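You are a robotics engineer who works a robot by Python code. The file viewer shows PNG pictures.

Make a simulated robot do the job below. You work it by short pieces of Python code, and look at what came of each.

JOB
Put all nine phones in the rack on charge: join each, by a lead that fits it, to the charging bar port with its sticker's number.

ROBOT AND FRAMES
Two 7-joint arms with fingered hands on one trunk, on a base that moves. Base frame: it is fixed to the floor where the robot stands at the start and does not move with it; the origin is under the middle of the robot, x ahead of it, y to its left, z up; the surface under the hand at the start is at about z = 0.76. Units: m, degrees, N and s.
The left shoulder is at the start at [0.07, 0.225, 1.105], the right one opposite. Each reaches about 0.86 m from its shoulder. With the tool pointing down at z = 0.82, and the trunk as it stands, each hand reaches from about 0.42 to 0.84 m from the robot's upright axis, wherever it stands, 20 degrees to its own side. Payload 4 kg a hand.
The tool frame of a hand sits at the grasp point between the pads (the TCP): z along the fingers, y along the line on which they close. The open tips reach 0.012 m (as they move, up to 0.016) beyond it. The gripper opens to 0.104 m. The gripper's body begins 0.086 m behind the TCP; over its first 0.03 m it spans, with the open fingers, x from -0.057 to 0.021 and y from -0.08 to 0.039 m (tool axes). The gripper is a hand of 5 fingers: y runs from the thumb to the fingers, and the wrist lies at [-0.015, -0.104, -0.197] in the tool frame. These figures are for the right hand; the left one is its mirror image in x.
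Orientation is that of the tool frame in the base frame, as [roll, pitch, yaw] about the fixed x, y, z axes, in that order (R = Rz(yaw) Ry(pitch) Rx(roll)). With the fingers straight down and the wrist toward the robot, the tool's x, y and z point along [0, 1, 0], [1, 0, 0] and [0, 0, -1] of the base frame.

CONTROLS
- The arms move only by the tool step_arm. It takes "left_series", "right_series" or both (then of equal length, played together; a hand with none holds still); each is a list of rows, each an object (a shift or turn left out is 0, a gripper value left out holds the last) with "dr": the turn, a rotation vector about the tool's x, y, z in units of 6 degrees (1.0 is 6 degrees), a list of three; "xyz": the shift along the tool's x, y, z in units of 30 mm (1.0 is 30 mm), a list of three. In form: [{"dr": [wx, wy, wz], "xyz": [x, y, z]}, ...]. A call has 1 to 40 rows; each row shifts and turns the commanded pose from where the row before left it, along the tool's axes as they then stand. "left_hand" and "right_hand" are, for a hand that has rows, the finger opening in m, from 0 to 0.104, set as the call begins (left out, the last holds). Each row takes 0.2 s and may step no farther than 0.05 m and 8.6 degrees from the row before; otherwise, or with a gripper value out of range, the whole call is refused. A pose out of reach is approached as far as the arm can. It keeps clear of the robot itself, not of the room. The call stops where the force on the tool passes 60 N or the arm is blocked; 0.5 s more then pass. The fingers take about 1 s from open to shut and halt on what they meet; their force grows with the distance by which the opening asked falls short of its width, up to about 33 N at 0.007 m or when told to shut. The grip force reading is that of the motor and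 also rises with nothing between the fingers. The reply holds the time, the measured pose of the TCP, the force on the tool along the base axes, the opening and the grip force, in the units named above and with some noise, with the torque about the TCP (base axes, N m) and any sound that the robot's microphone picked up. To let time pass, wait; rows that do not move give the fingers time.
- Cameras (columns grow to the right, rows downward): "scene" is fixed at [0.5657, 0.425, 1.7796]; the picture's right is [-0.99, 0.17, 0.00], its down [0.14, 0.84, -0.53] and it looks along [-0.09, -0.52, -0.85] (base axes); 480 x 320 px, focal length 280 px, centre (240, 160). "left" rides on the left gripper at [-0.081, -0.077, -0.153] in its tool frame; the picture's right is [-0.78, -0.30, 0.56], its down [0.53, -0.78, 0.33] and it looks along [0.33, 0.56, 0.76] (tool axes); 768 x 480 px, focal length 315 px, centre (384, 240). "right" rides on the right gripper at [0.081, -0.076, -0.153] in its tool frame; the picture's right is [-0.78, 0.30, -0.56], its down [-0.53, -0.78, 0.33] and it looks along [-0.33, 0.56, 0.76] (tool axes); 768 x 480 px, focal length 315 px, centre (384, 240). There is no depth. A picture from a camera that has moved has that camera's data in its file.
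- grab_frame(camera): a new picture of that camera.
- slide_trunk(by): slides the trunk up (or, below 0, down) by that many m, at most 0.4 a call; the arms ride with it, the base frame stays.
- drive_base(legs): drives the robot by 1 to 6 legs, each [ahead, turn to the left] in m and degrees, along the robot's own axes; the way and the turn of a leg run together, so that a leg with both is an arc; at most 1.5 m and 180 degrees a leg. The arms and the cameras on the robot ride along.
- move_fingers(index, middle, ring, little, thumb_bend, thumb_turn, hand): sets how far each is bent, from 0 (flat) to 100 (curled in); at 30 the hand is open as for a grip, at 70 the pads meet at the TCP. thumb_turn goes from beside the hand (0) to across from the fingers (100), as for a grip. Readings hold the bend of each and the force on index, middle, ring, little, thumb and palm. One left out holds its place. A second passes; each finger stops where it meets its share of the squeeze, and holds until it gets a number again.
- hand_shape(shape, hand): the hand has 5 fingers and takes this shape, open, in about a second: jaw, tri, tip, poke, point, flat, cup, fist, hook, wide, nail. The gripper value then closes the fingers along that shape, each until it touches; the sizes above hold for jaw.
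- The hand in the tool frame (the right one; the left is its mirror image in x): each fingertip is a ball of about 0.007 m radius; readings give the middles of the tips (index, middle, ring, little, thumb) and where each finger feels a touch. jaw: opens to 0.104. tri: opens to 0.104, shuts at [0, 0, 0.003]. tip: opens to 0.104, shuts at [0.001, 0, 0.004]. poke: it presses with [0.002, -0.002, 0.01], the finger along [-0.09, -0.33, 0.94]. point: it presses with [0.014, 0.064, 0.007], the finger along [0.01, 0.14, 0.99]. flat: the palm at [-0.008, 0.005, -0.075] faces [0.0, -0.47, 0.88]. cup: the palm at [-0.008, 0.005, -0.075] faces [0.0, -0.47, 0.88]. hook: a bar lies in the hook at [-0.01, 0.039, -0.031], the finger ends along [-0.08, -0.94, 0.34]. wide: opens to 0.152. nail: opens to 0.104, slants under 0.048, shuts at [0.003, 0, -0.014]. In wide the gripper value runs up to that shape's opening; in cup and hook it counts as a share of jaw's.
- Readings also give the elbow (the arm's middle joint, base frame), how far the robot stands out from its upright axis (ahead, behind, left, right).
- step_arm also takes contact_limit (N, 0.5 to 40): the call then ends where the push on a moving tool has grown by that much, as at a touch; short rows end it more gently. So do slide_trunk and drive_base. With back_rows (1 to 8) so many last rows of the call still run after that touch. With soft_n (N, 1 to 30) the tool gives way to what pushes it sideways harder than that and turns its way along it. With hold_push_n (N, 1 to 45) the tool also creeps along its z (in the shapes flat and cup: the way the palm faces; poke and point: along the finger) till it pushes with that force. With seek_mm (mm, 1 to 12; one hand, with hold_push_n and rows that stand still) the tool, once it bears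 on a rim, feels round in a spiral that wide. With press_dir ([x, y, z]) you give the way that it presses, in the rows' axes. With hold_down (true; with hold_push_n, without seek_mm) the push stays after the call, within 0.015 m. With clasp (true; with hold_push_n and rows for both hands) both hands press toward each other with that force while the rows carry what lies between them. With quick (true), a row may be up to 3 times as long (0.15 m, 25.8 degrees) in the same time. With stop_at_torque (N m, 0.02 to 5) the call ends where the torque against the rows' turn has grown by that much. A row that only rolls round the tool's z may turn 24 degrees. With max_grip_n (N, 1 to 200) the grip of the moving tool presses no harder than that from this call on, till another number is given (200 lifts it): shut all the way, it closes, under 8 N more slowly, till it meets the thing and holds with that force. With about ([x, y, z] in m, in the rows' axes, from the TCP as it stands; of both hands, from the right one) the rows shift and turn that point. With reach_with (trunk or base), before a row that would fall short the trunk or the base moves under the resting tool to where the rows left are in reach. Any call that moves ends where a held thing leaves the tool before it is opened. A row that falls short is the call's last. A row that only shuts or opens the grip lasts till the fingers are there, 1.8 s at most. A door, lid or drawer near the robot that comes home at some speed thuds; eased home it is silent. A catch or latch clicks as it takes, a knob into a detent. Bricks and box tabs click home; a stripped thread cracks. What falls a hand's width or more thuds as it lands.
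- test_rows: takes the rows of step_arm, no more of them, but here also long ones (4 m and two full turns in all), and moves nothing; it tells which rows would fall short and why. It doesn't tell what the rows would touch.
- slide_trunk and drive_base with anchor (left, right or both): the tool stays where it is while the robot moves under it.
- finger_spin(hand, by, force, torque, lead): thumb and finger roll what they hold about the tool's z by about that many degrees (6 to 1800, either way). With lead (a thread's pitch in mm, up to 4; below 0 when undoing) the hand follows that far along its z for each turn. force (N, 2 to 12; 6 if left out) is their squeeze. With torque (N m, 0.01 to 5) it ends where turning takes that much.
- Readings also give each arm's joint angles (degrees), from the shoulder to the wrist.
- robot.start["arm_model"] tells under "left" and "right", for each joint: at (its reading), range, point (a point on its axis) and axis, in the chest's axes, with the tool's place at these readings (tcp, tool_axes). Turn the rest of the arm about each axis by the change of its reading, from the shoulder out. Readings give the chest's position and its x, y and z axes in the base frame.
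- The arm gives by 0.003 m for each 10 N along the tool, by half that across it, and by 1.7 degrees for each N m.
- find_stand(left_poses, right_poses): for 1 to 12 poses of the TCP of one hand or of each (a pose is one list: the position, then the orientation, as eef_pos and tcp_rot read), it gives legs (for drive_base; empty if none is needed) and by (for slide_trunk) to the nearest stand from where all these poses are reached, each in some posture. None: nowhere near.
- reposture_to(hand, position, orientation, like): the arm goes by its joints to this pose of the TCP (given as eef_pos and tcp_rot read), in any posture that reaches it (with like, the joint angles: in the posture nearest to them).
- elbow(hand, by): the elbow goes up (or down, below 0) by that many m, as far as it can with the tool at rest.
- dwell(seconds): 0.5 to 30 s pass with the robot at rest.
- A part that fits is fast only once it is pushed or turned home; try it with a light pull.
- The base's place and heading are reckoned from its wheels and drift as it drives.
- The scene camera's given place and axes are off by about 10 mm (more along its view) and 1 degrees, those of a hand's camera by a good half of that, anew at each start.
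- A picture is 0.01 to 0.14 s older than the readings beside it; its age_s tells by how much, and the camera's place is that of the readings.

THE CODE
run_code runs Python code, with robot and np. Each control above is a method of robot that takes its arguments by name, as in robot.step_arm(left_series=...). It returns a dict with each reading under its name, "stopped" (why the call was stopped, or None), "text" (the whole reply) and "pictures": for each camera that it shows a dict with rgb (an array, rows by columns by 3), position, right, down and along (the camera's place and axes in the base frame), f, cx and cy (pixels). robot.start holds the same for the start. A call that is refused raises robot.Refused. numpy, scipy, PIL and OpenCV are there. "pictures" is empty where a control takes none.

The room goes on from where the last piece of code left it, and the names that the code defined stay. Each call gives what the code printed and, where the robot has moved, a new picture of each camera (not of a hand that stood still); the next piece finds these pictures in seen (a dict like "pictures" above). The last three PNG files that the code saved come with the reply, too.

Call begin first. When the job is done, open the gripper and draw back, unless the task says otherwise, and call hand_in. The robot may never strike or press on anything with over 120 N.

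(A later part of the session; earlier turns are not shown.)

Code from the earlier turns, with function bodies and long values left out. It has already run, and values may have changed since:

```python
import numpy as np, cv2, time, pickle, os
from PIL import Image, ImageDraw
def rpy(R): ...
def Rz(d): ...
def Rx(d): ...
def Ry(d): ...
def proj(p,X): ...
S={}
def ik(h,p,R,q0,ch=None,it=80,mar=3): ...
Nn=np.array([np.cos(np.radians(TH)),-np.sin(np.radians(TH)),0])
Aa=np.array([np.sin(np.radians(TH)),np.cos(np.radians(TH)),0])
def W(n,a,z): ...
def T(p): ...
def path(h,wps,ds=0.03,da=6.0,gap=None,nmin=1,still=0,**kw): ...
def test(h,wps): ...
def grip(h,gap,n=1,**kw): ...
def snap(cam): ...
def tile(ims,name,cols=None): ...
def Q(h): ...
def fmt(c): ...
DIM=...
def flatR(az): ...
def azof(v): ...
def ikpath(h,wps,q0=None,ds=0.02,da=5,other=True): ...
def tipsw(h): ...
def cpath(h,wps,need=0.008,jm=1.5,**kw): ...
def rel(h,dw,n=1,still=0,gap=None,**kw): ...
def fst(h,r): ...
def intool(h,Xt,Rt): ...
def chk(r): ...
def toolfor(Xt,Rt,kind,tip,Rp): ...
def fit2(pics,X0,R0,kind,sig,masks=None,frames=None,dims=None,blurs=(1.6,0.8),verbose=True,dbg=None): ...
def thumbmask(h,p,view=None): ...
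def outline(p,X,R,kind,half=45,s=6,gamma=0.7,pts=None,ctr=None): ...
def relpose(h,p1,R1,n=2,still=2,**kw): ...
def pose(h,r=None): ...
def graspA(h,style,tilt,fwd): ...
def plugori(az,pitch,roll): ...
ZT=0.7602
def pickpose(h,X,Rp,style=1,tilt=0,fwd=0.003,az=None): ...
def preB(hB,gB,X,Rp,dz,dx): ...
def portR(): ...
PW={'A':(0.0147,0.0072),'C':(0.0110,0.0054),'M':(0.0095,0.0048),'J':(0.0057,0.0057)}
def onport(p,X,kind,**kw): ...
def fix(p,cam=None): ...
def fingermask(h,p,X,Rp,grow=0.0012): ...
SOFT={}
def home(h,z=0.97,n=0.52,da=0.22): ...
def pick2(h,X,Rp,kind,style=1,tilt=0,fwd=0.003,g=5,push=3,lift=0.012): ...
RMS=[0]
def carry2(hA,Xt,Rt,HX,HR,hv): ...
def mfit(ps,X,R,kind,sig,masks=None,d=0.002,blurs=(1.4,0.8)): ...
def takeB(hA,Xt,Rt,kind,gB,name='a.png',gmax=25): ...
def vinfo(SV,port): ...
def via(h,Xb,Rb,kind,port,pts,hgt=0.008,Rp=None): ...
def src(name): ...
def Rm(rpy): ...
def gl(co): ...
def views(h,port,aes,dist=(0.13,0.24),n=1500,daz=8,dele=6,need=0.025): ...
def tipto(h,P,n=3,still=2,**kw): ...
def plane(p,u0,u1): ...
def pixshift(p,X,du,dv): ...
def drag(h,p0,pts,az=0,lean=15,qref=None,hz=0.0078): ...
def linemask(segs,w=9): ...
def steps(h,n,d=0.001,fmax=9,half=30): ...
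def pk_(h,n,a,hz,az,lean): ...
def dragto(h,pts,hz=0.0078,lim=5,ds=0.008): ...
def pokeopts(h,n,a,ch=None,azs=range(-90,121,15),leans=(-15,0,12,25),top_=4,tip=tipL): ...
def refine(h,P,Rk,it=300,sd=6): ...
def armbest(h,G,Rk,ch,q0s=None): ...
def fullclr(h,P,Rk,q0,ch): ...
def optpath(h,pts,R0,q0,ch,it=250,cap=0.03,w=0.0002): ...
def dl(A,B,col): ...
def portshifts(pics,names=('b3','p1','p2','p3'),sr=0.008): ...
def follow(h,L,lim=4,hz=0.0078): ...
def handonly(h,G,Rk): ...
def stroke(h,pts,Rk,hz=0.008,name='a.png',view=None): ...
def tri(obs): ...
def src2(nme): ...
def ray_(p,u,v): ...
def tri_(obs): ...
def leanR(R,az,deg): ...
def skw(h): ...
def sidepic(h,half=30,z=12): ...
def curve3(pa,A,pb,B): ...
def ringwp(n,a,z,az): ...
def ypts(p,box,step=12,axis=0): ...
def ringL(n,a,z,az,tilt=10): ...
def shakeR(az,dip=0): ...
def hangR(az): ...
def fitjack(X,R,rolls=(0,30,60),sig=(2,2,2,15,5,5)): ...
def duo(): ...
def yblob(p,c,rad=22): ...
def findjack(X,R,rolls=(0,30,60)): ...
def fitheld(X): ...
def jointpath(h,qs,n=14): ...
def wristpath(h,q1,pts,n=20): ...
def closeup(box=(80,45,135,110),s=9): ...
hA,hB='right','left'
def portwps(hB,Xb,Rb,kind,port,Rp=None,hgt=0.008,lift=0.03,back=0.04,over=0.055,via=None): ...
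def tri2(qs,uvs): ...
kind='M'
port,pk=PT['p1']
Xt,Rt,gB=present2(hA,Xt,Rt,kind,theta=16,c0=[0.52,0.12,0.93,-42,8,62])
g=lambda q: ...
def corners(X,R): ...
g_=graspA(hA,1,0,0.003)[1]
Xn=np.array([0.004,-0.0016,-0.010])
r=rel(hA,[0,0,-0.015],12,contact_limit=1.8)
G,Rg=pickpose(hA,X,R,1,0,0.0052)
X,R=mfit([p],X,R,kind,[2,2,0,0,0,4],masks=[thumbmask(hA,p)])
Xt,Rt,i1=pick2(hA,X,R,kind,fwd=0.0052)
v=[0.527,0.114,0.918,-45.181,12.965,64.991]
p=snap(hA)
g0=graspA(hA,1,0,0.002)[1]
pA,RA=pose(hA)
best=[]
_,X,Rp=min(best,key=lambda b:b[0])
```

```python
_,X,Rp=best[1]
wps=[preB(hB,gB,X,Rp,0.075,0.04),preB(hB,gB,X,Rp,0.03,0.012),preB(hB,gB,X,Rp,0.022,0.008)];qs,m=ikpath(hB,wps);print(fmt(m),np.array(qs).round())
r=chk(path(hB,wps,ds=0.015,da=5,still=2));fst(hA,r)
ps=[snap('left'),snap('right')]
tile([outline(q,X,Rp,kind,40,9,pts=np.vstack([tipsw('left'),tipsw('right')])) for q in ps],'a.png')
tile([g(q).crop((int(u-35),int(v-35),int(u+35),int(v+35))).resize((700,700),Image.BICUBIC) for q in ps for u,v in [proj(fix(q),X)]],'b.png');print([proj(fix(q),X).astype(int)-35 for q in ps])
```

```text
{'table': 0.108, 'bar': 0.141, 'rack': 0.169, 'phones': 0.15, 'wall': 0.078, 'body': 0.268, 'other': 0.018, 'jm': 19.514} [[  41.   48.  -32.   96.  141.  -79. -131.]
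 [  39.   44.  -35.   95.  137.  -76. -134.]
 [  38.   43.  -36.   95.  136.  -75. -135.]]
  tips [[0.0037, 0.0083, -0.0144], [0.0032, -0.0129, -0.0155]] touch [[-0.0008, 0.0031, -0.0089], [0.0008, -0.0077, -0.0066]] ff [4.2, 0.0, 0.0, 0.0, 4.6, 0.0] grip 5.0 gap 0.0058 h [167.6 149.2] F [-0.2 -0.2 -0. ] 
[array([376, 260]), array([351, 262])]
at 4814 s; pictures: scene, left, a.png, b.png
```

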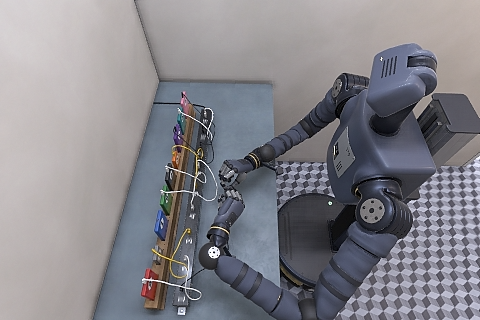

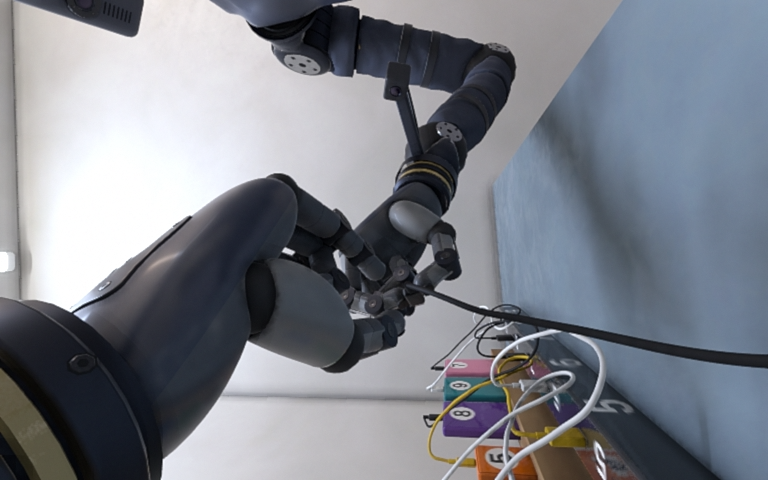

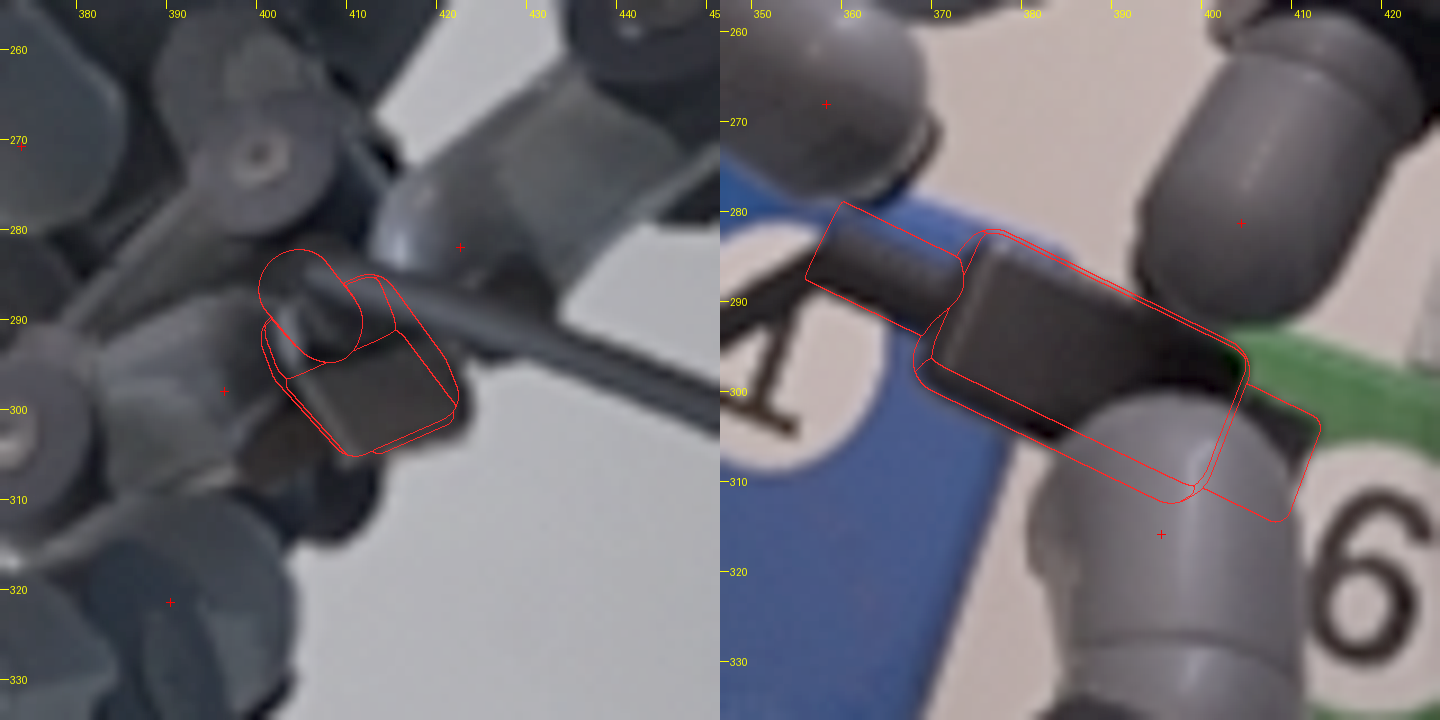

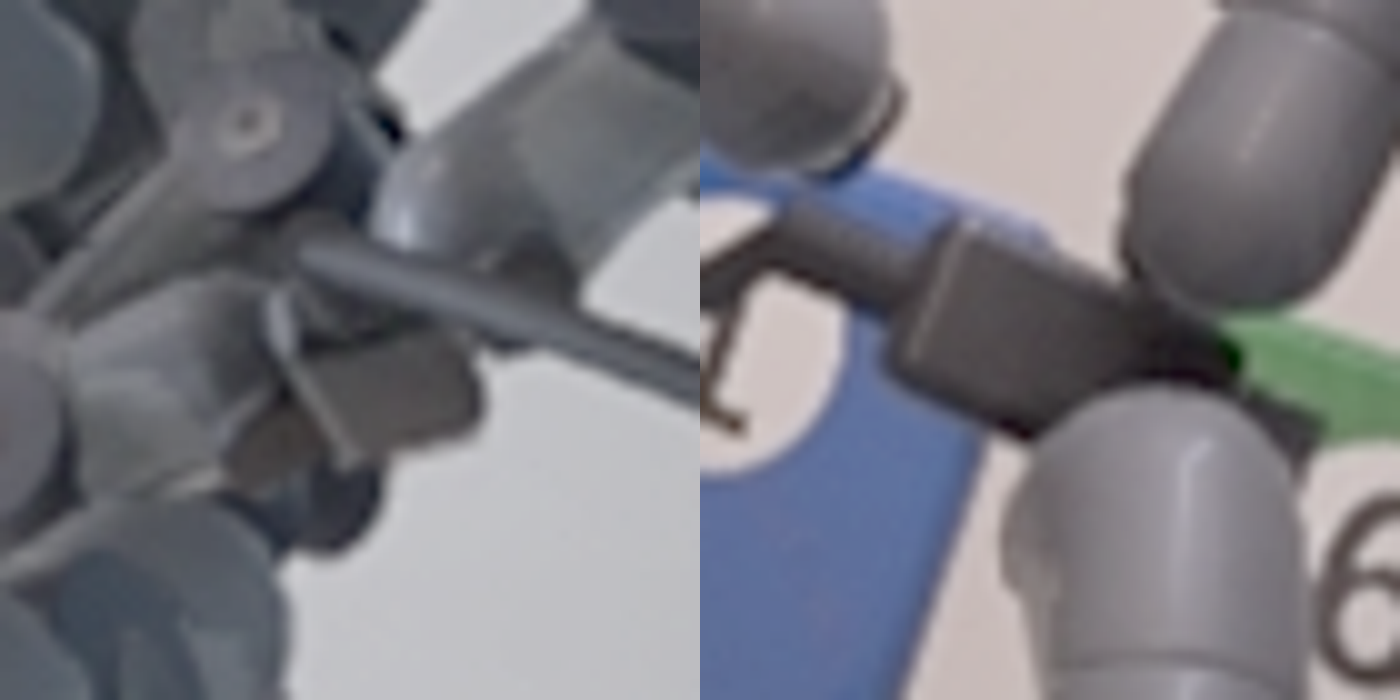

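```python
X2,R2=fit2(ps,X,Rp,kind,(0.8,0.8,0.8,4,4,3),masks=[linemask([[(406,286),(460,305)]],7)>0,thumbmask(hA,ps[1])],blurs=(1.0,0.7));print(rpy(Rp.T@R2).round(1),(Rp.T@(X2-X)*1e3).round(1))
tile([outline(q,X2,R2,kind,40,9) for q in ps],'b.png')
X,Rp=X2,R2;pA,RA=pose(hA)
tA=[pA+RA@np.array(S[hA+'_fingertips'][i]) for i in (0,4)]
print('right tips in plug frame',[(Rp.T@(t-X)*1e3).round(1) for t in tA])
Xg=X-Rp[:,0]*0.0008+Rp[:,1]*0.0003;Rg=Rp@Rx(-2)
pb,Rb_=preB(hB,gB,Xg,Rg,0,0);tl_=[pb+Rb_@np.array(t) for t in ([-0.0001,0.0187,0.0038],[0,0.012,0.0038],[0,0.0085,0.0038],[0,-0.0085,0.003])]
print('left tips in plug frame',[(Rp.T@(t-X)*1e3).round(1) for t in tl_],[[round(np.linalg.norm(t-u)*1e3,1) for u in tA] for t in tl_])
r=chk(relpose(hB,pb,Rb_,n=6,contact_limit=2.5));fst(hB,r);fst(hA,r)
r=grip(hB,0.014,3);fst(hB,r);fst(hA,r)
ps=[snap('left'),snap('right')]
tile([outline(q,X,Rp,kind,40,9,pts=np.vstack([tipsw('left')[[0,-1]]])) for q in ps],'a.png')
```

```text
fit2 M x 0.2(0.0) y 0.1(0.1) z -1.1(0.1) R 9.6(0.9) P -0.7(0.5) Y -0.7(0.2) rms 7.5 
[ 9.6 -0.6 -0.7] [ 0.2  0.1 -1.1]
right tips in plug frame [array([ 4.8, 12. ,  4. ]), array([ 6.8, -7.9, 11.1])]
left tips in plug frame [array([-2.8,  1.6, 19. ]), array([-2.8,  1.5, 12.3]), array([-2.8,  1.3,  8.8]), array([-3.5,  1. , -8.2])] [[np.float64(19.8), np.float64(15.7)], [np.float64(15.4), np.float64(13.5)], [np.float64(13.9), np.float64(13.5)], [np.float64(18.4), np.float64(23.6)]]
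  tips [[0.0002, 0.0173, 0.0043], [-0.0001, -0.0184, 0.0035]] touch [] ff [0.0, 0.0, 0.1, 0.0, 0.1, 0.0] grip 0.0 gap 0.0238 h [161.1 153.7] F [ 0.1 -0.2 -0.5] 
  tips [[0.0041, 0.0092, -0.0129], [0.0022, -0.0127, -0.0151]] touch [[0.0001, 0.0041, -0.0084], [0.0005, -0.0066, -0.0084]] ff [4.4, 0.0, 0.1, 0.0, 4.8, 0.0] grip 5.2 gap 0.0052 h [167.8 148.9] F [0.2 0.1 0.1] 
  tips [[-0.0015, 0.0088, 0.0036], [0.0001, -0.0097, 0.002]] touch [[-0.0027, 0.0058, 0.0074], [-0.0004, -0.0034, 0.0022]] ff [3.1, 0.0, 0.0, 0.0, 1.4, 0.1] grip 3.2 gap 0.0093 h [158.2 156.4] F [-0.6  0.2  0.5] 
  tips [[0.0035, 0.0079, -0.0137], [0.0018, -0.0122, -0.014]] touch [[0.0008, 0.0023, -0.0084], [0.0024, -0.0082, -0.0095]] ff [3.6, 0.0, 0.1, 0.0, 5.3, 0.0] grip 5.3 gap 0.0051 h [167.2 149.1] F [ 0.8 -0.3 -0.7]
at 4817 s; pictures: scene, left, b.png, a.png
```

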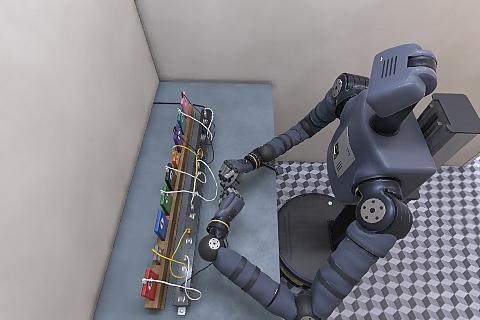

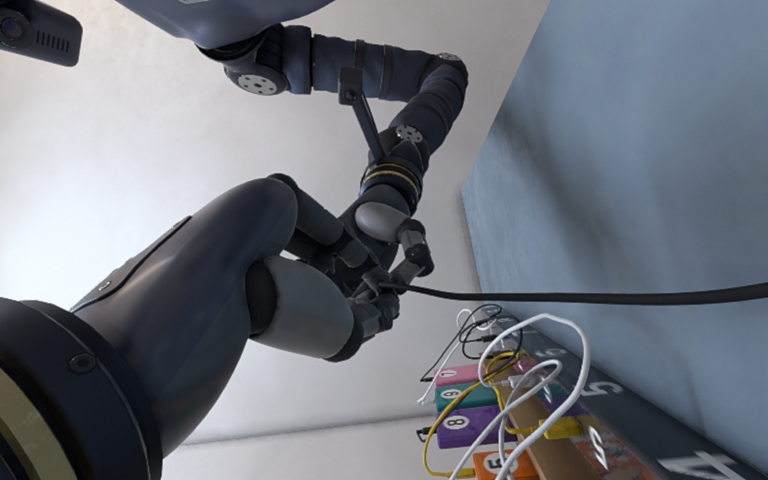

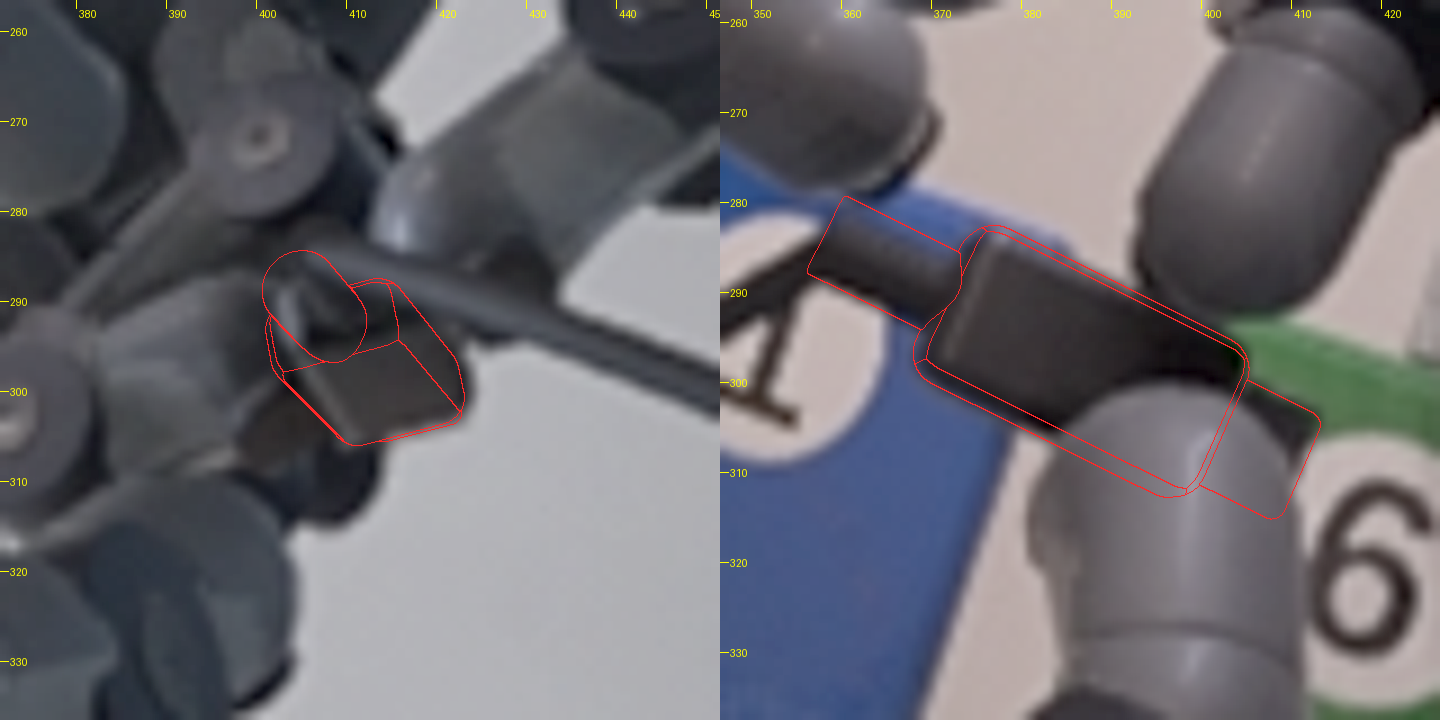

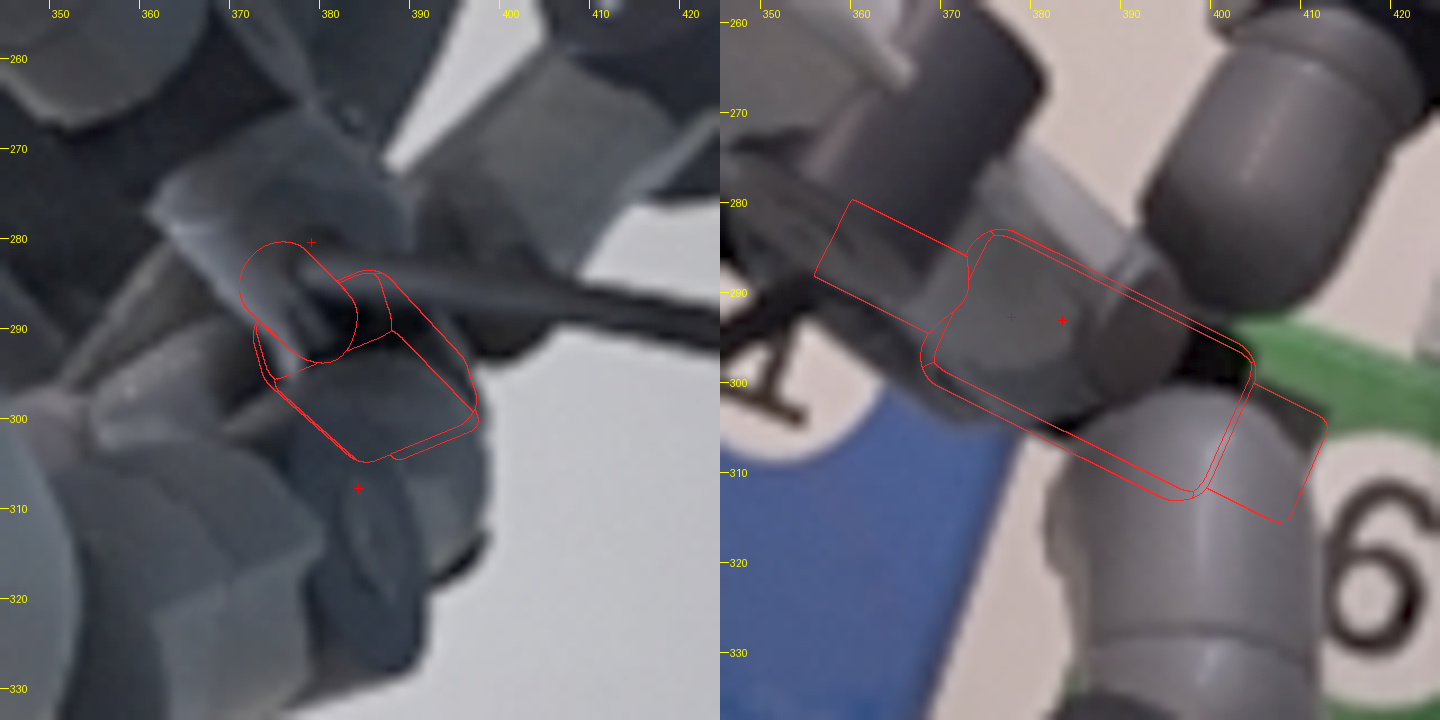

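```python
r=grip(hB,0.0,6,max_grip_n=7);fst(hB,r);fst(hA,r);print(skw(hB))
ps=[snap('left'),snap('right')]
tile([g(q).crop((int(u-35),int(v-35),int(u+35),int(v+35))).resize((700,700),Image.BICUBIC) for q in ps for u,v in [proj(fix(q),X)]],'b.png')
```

```text
tips [[-0.0002, 0.0088, 0.0032], [-0.0002, -0.0088, 0.0016]] touch [[-0.0019, 0.0053, 0.0048], [0.0007, -0.0025, 0.003]] ff [6.2, 0.1, 0.1, 0.0, 5.3, 0.0] grip 6.9 gap 0.0074 h [159.6 156.5] F [-1.1  1.4  1. ] 
  tips [[0.0035, 0.0079, -0.0137], [0.0018, -0.0122, -0.014]] touch [[0.0003, 0.0028, -0.0083], [0.0027, -0.0077, -0.0095]] ff [3.9, 0.0, 0.1, 0.0, 5.4, 0.0] grip 4.8 gap 0.0051 h [167.2 149.1] F [ 1.1 -1.5 -1. ] 
-0.0
at 4819 s; pictures: scene, b.png
```

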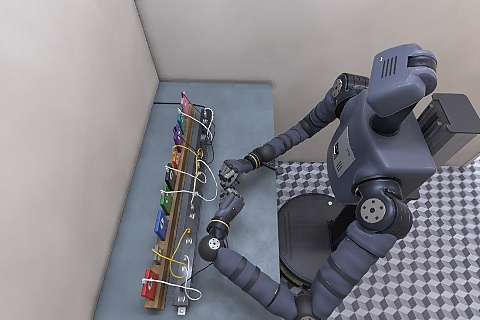

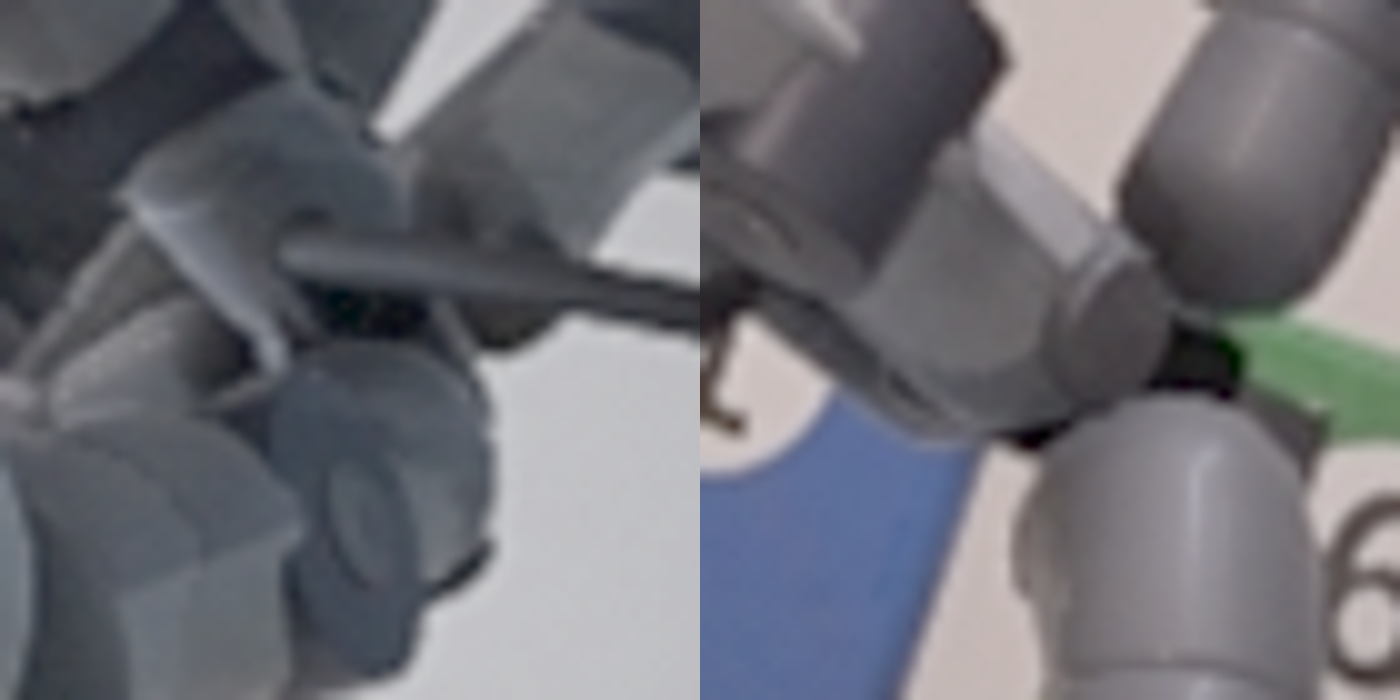

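```python
p_,R_=pose(hB);Xb,Rb=R_.T@(X-p_),R_.T@Rp
r=grip(hA,0.03,4,max_grip_n=200);fst(hB,r);fst(hA,r);print(skw(hB))
chk(rel(hA,Rp[:,0]*0.025+Rp[:,2]*0.012,4,1,contact_limit=3));fst(hB,S);print(skw(hB),Xb)
Xw,Rw=intool(hB,Xb,Rb);ps=[snap('left'),snap('right')]
tile([outline(q,Xw,Rw,kind,40,9,pts=np.vstack([tipsw('left')[[0,-1]]])) for q in ps],'a.png')
tile([g(q).crop((int(u-35),int(v-35),int(u+35),int(v+35))).resize((700,700),Image.BICUBIC) for q in ps for u,v in [proj(fix(q),Xw)]],'b.png')
```

```text
tips [[-0.0002, 0.0088, 0.0032], [-0.0002, -0.0088, 0.0016]] touch [[-0.0009, 0.0039, 0.0026], [0.0001, -0.0025, 0.0019]] ff [5.5, 0.1, 0.0, 0.0, 5.5, 0.0] grip 7.8 gap 0.0074 h [159.6 156.5] F [-0.3  0.2  0.2] 
  tips [[0.0019, 0.0218, -0.014], [0.0021, -0.0228, -0.0142]] touch [] ff [0.1, 0.0, 0.1, 0.0, 0.1, 0.0] grip 0.0 gap 0.03 h [179.4 140.1] F [ 0.1 -0.2 -0.3] 
-0.0
  tips [[-0.0002, 0.0088, 0.0032], [-0.0002, -0.0088, 0.0016]] touch [[-0.0009, 0.0042, 0.0034], [0.0003, -0.0032, 0.0025]] ff [5.5, 0.0, 0.0, 0.1, 5.5, 0.0] grip 7.0 gap 0.0074 h [159.6 156.5] F [-0.2 -0.2 -0.2] 
-0.0 [-0.0007 -0.      0.0071]
at 4822 s; pictures: scene, right, a.png, b.png
```

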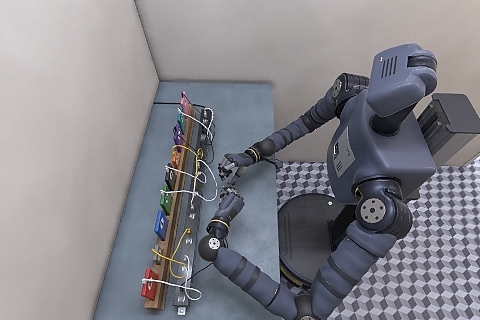

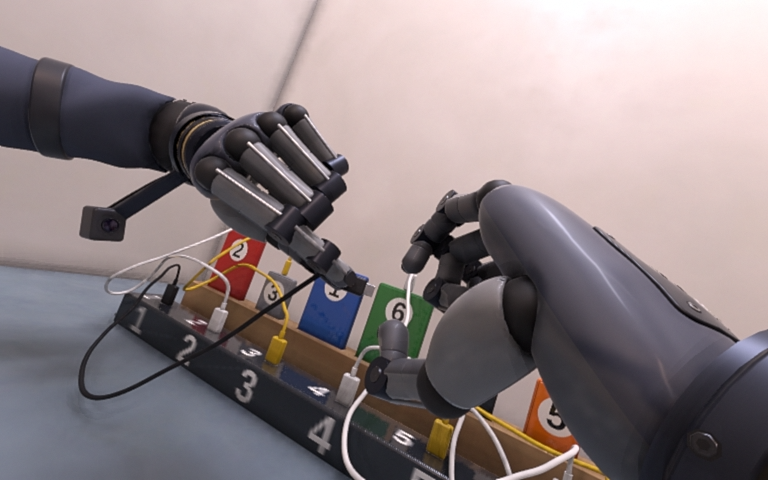

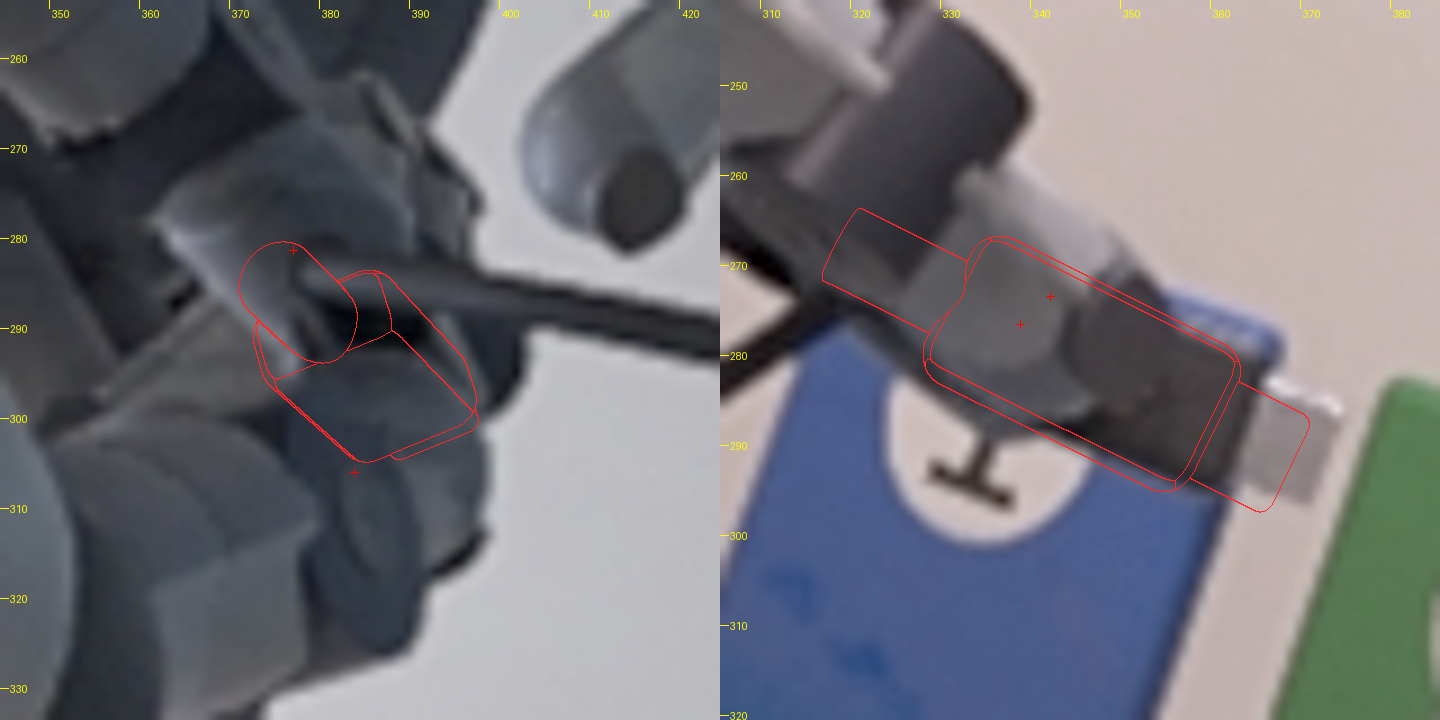

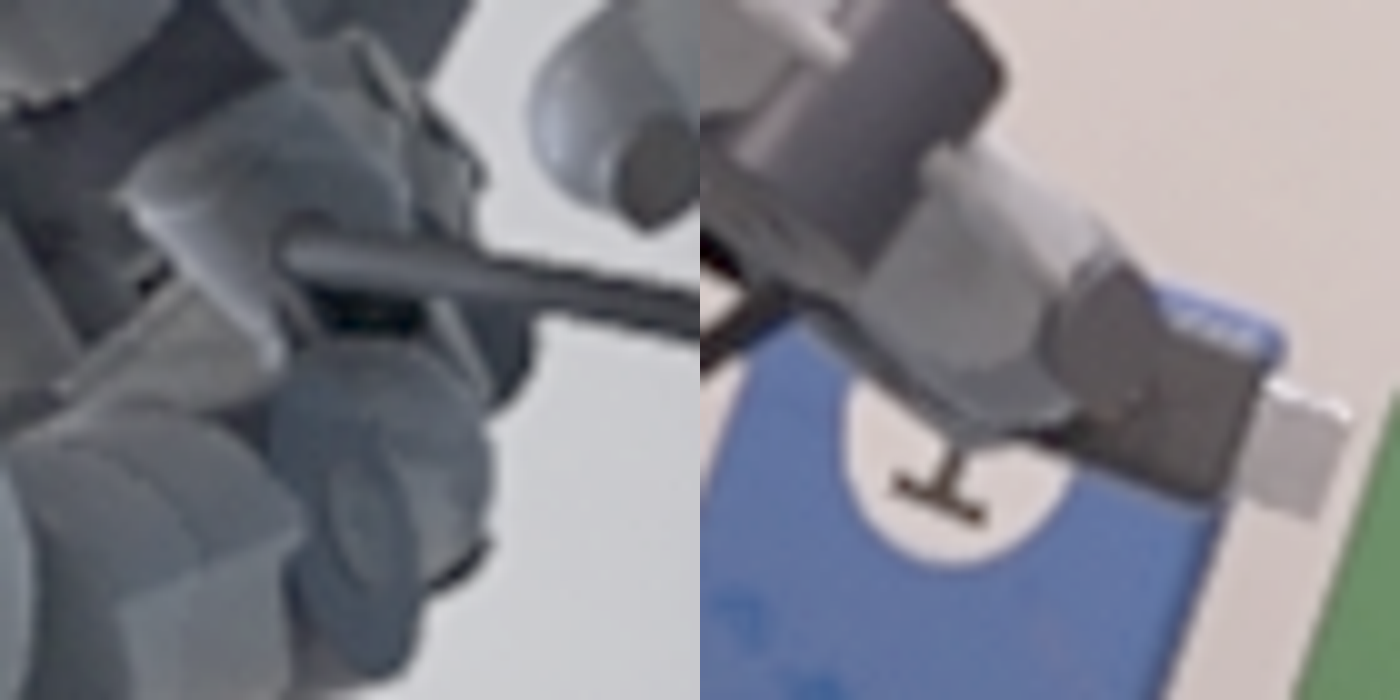

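```python
p=ps[1];Xs=Xw+Rw[:,0]*0.002;m=(fingermask(hB,fix(p),Xs,Rw)>0)
X2,R2=fit2([p],Xs,Rw@Rz(5),kind,(1.0,1.0,0.2,1.5,1.5,5),masks=[m],blurs=(1.6,0.8));outline(p,X2,R2,kind,45,8).save('a.png')
p_,R_=pose(hB);Xb,Rb=R_.T@(X2-p_),R_.T@R2;print(Xb,rpy(gB[1].T@Rb).round(1))
chk(rel(hA,W(-0.01,-0.03,0.04),4,1,contact_limit=4));home(hA,1.04,da=0.16);fst(hB,S)
p0,R0=pose(hB);pi,Ri=toolfor(Xb,Rb,kind,port+[0,0,0.007],portR())
Pm=W(0.62,0.22,1.01)
q1,ok=ik(hB,Pm,Ri,np.array([60,35,-40,95,55,-72,45.]));print(q1,ok)
wps,m,qs=wristpath(hB,q1,[p0+[0,0,0.04],W(0.55,0.17,0.99),Pm]);print(fmt(m));print(np.array(qs)[::3].round());print([T(w[0]).round(3) for w in wps[::3]])
print(test(hB,wps)[:40])
```

```text
fit2 M x 0.1(0.1) y -0.3(0.1) z 0.0(0.2) R 0.2(1.4) P 0.9(1.2) Y 1.9(0.4) rms 9.6 
[-0.0004  0.      0.0092] [2.1 0.6 6.9]
  tips [[-0.0002, 0.0088, 0.0032], [-0.0008, -0.0092, 0.0021]] touch [[-0.0007, 0.0044, 0.0026], [-0.0016, -0.0034, 0.0024]] ff [5.5, 0.1, 0.1, 0.0, 5.6, 0.0] grip 6.9 gap 0.0074 h [159.3 155.5] F [ 0.1  0.3 -0.3] 
[ 61.1906  43.2096 -36.495  107.8029  60.1889 -86.1137  54.8199] True
{'table': 0.116, 'bar': 0.143, 'rack': 0.171, 'phones': 0.142, 'wall': 0.134, 'body': 0.246, 'other': 0.214, 'jm': 28.886}
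[[  42.   41.  -37.   96.  126.  -76. -129.]
 [  47.   39.  -36.  101.  116.  -78. -100.]
 [  52.   40.  -34.  104.  105.  -79.  -71.]
 [  56.   41.  -33.  106.   95.  -81.  -42.]
 [  60.   41.  -33.  100.   85.  -82.  -13.]
 [  62.   41.  -34.   99.   74.  -84.   16.]
 [  61.   43.  -36.  105.   64.  -86.   45.]]
[array([0.527, 0.122, 0.928]), array([0.527, 0.122, 0.951]), array([0.536, 0.141, 0.971]), array([0.55, 0.17, 0.99]), array([0.592, 0.2  , 1.002]), array([0.62, 0.22, 1.01]), array([0.62, 0.22, 1.01])]
every row is in reach
left fingertips at
at 4831 s; pictures: scene, right, a.png
```

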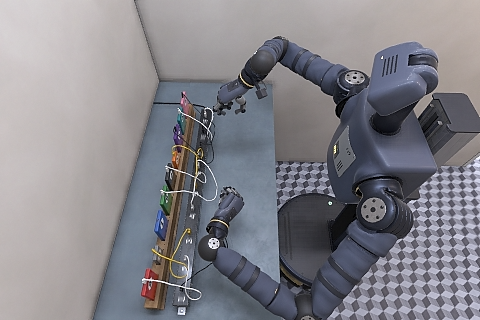

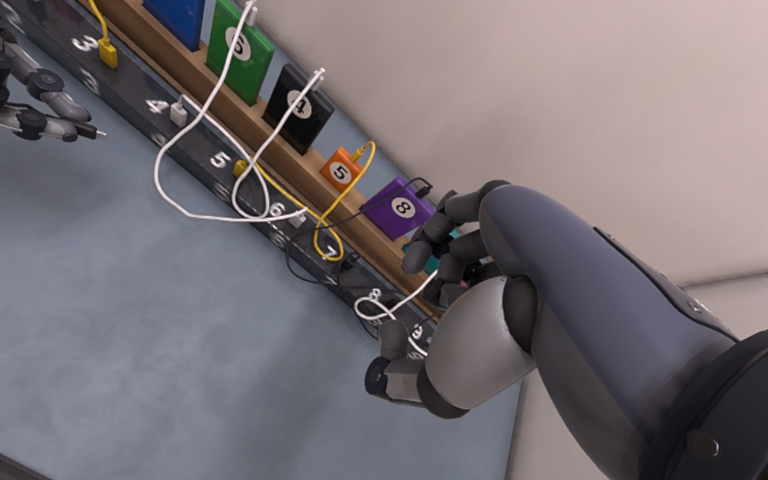

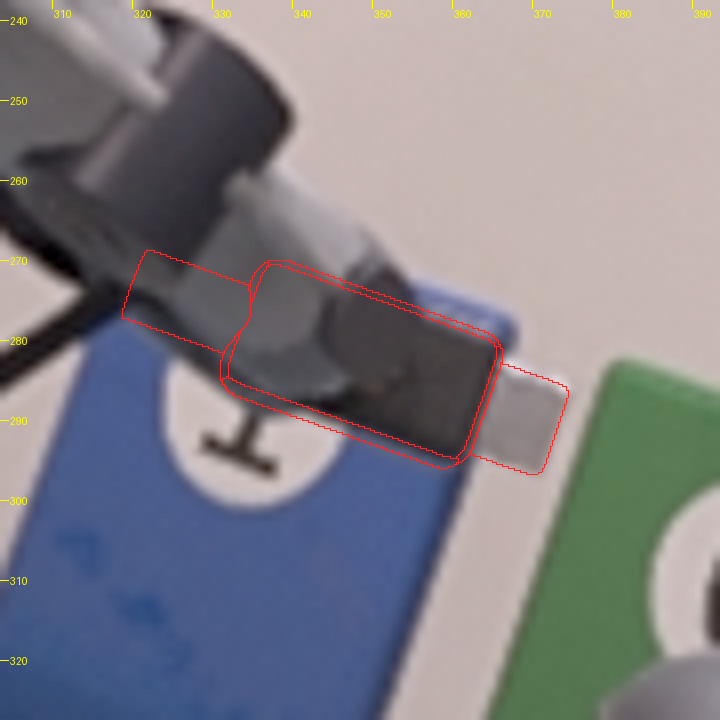

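```python
r=chk(path(hB,wps,ds=0.012,da=5,still=2));fst(hB,r);print(Q(hB).round(),skw(hB))
wps=[(W(0.70,0.232,0.995),Ri),(pi+[0,0,0.02],Ri),(pi,Ri)]
qs,m=ikpath(hB,wps);print(fmt(m));print(np.array(qs).round())
tile([Image.fromarray(snap('left')['rgb'])],'b.png')
ff=S[hB+'_finger forces']
if min(ff[0],ff[4])>3:
    r=chk(cpath(hB,wps,ds=0.012,da=5,still=2));fst(hB,r);print(Q(hB).round(),skw(hB))
```

```text
tips [[-0.0022, 0.009, 0.0041], [-0.0011, -0.0079, 0.0014]] touch [[-0.0021, 0.0039, 0.0029], [-0.0014, -0.0028, 0.0027]] ff [5.5, 0.0, 0.0, 0.1, 5.4, 0.1] grip 6.3 gap 0.0068 h [246.5 248.3] F [ 0.3  0.4 -0.2] 
[ 80.  54. -64. 108.  70. -70.  62.] 3.7240579727482883
{'table': 0.207, 'bar': 0.171, 'rack': 0.137, 'phones': 0.051, 'wall': 0.101, 'body': 0.289, 'other': 0.229, 'jm': 39.78}
[[ 81.  45. -65.  88.  71. -66.  50.]
 [ 79.  40. -66.  78.  71. -62.  44.]
 [ 78.  41. -66.  78.  71. -60.  44.]]
  tips [[-0.0022, 0.009, 0.0041], [-0.0011, -0.0079, 0.0014]] touch [[-0.0023, 0.0039, 0.0035], [-0.0011, -0.0025, 0.0031]] ff [5.5, 0.1, 0.1, 0.1, 5.5, 0.0] grip 6.9 gap 0.0068 h [184.9 186.8] F [ 0.2 -0.2 -0.1] 
[ 77.  41. -66.  78.  70. -60.  44.] 3.7240579727482883
at 4844 s; pictures: scene, left, b.png
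```

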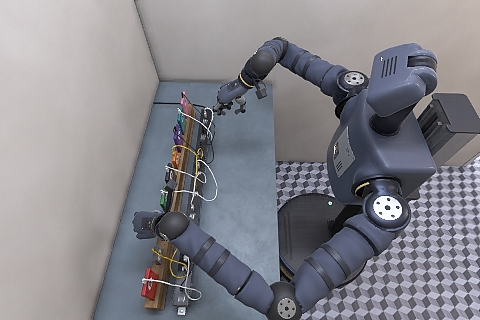

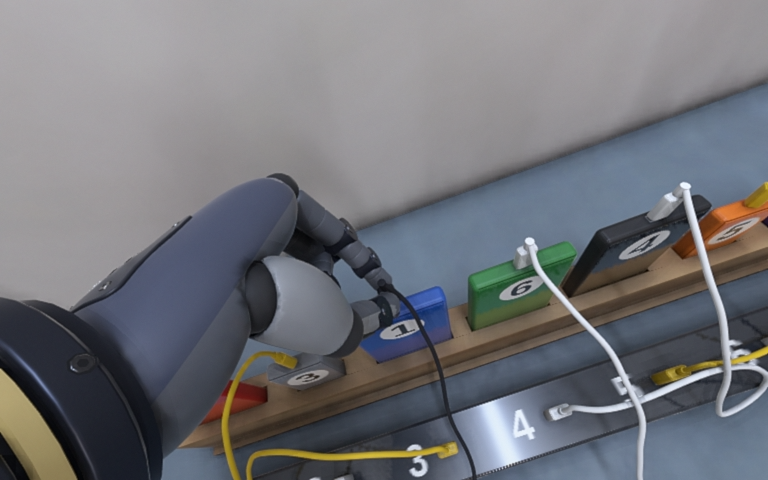

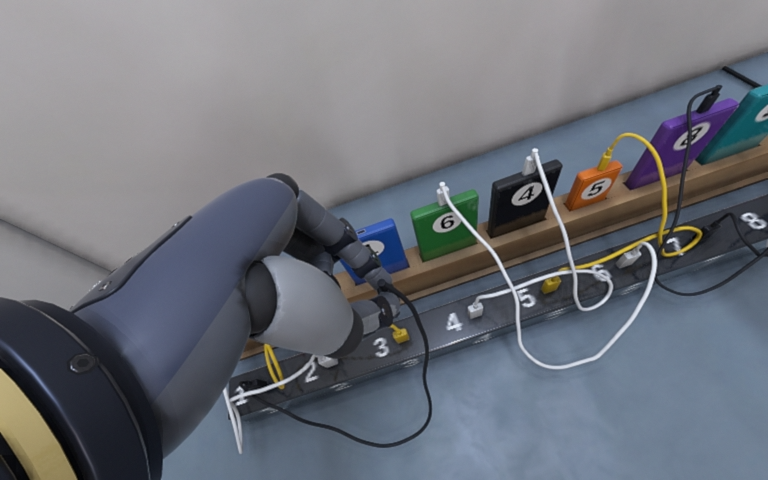

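```python
SOFT['k1']=((0.55,0.18,0.76),(0.74,0.42,0.95))
SV=views(hB,port,[(150,26),(110,26)],daz=8,dist=(0.13,0.26))
Xw,Rw=intool(hB,Xb,Rb)
tile([outline(fix(q),Xw,Rw,kind,45,8,pts=[port],ctr=proj(fix(q),port+[0,0,0.012])) for q in SV],'a.png')
```

```text
view -152 0.15 33.0 [ 84.   0. -85.  62.   3. -38.  27.]
  view -113 0.264 35.0 [ 94.   7. -92.  43. 114. -35. -57.]
at 4857 s; pictures: scene, right, a.png
```

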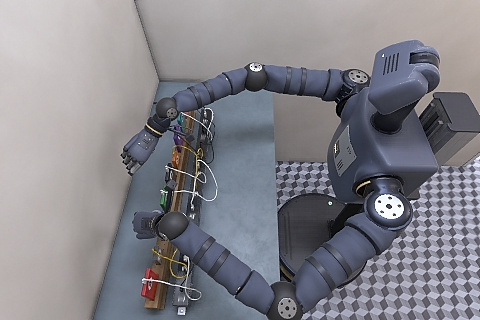

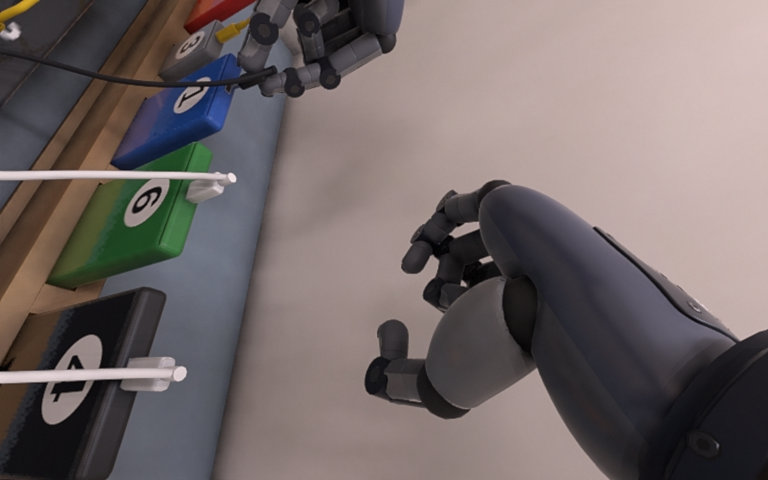

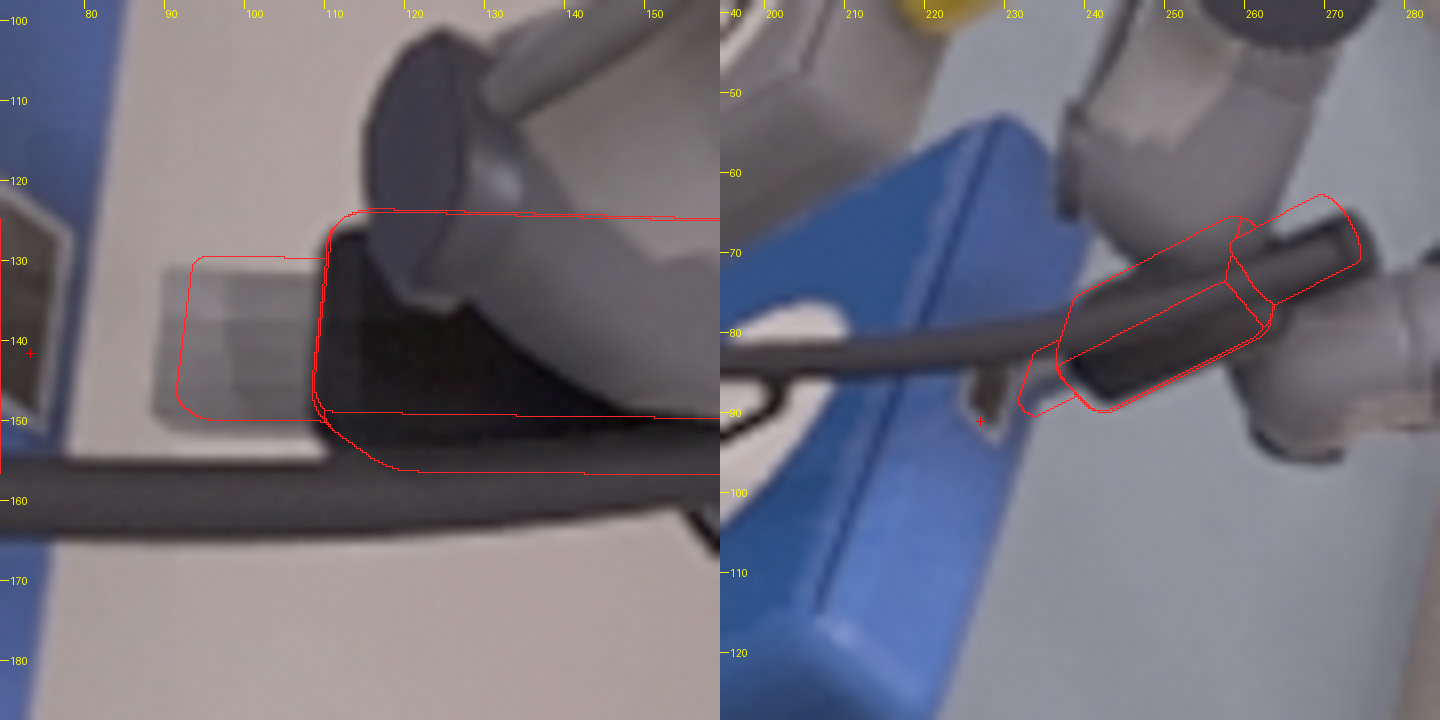

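```python
Xb0,Rb0=Xb.copy(),Rb.copy()
xm=[[[(40,159),(110,160),(160,156)]],[[(190,84),(225,82),(245,79),(272,69)]]]
w,hh=PW[pk];cs=[port+i*w/2*Aa+j*hh/2*Nn for i in(-1,1) for j in(-1,1)]+[port]
qs_=[]
for p in SV:
    q,sh,s=onport(p,port,pk);qs_.append(q);print(s,(T(sh)*1e3).round(1),proj(fix(p),port),proj(q,port),[proj(q,c).round(1) for c in cs])
Xw,Rw=intool(hB,Xb0,Rb0)
tile([outline(q,Xw+[0,0,0.2],Rw,kind,30,12,pts=cs,ctr=proj(q,port+[0,0,0.003])) for q in qs_],'a.png')
```

```text
1.0054295063018799 [ 0.9 -1.6  0. ] [ 73.3689 141.7014] [ 71.669  135.8016] [array([ 63.7, 145.4]), array([ 75.5, 152.6]), array([ 67.8, 118.5]), array([ 79.1, 126.8]), array([ 71.7, 135.8])]
0.46508485078811646 [ 1.2 -1.9 -1.9] [227.0479  91.1792] [228.2882  87.0194] [array([223.9,  88.5]), array([229.6,  94.3]), array([227. ,  79.8]), array([232.5,  85.6]), array([228.3,  87. ])]
at 4857 s; pictures: a.png
```

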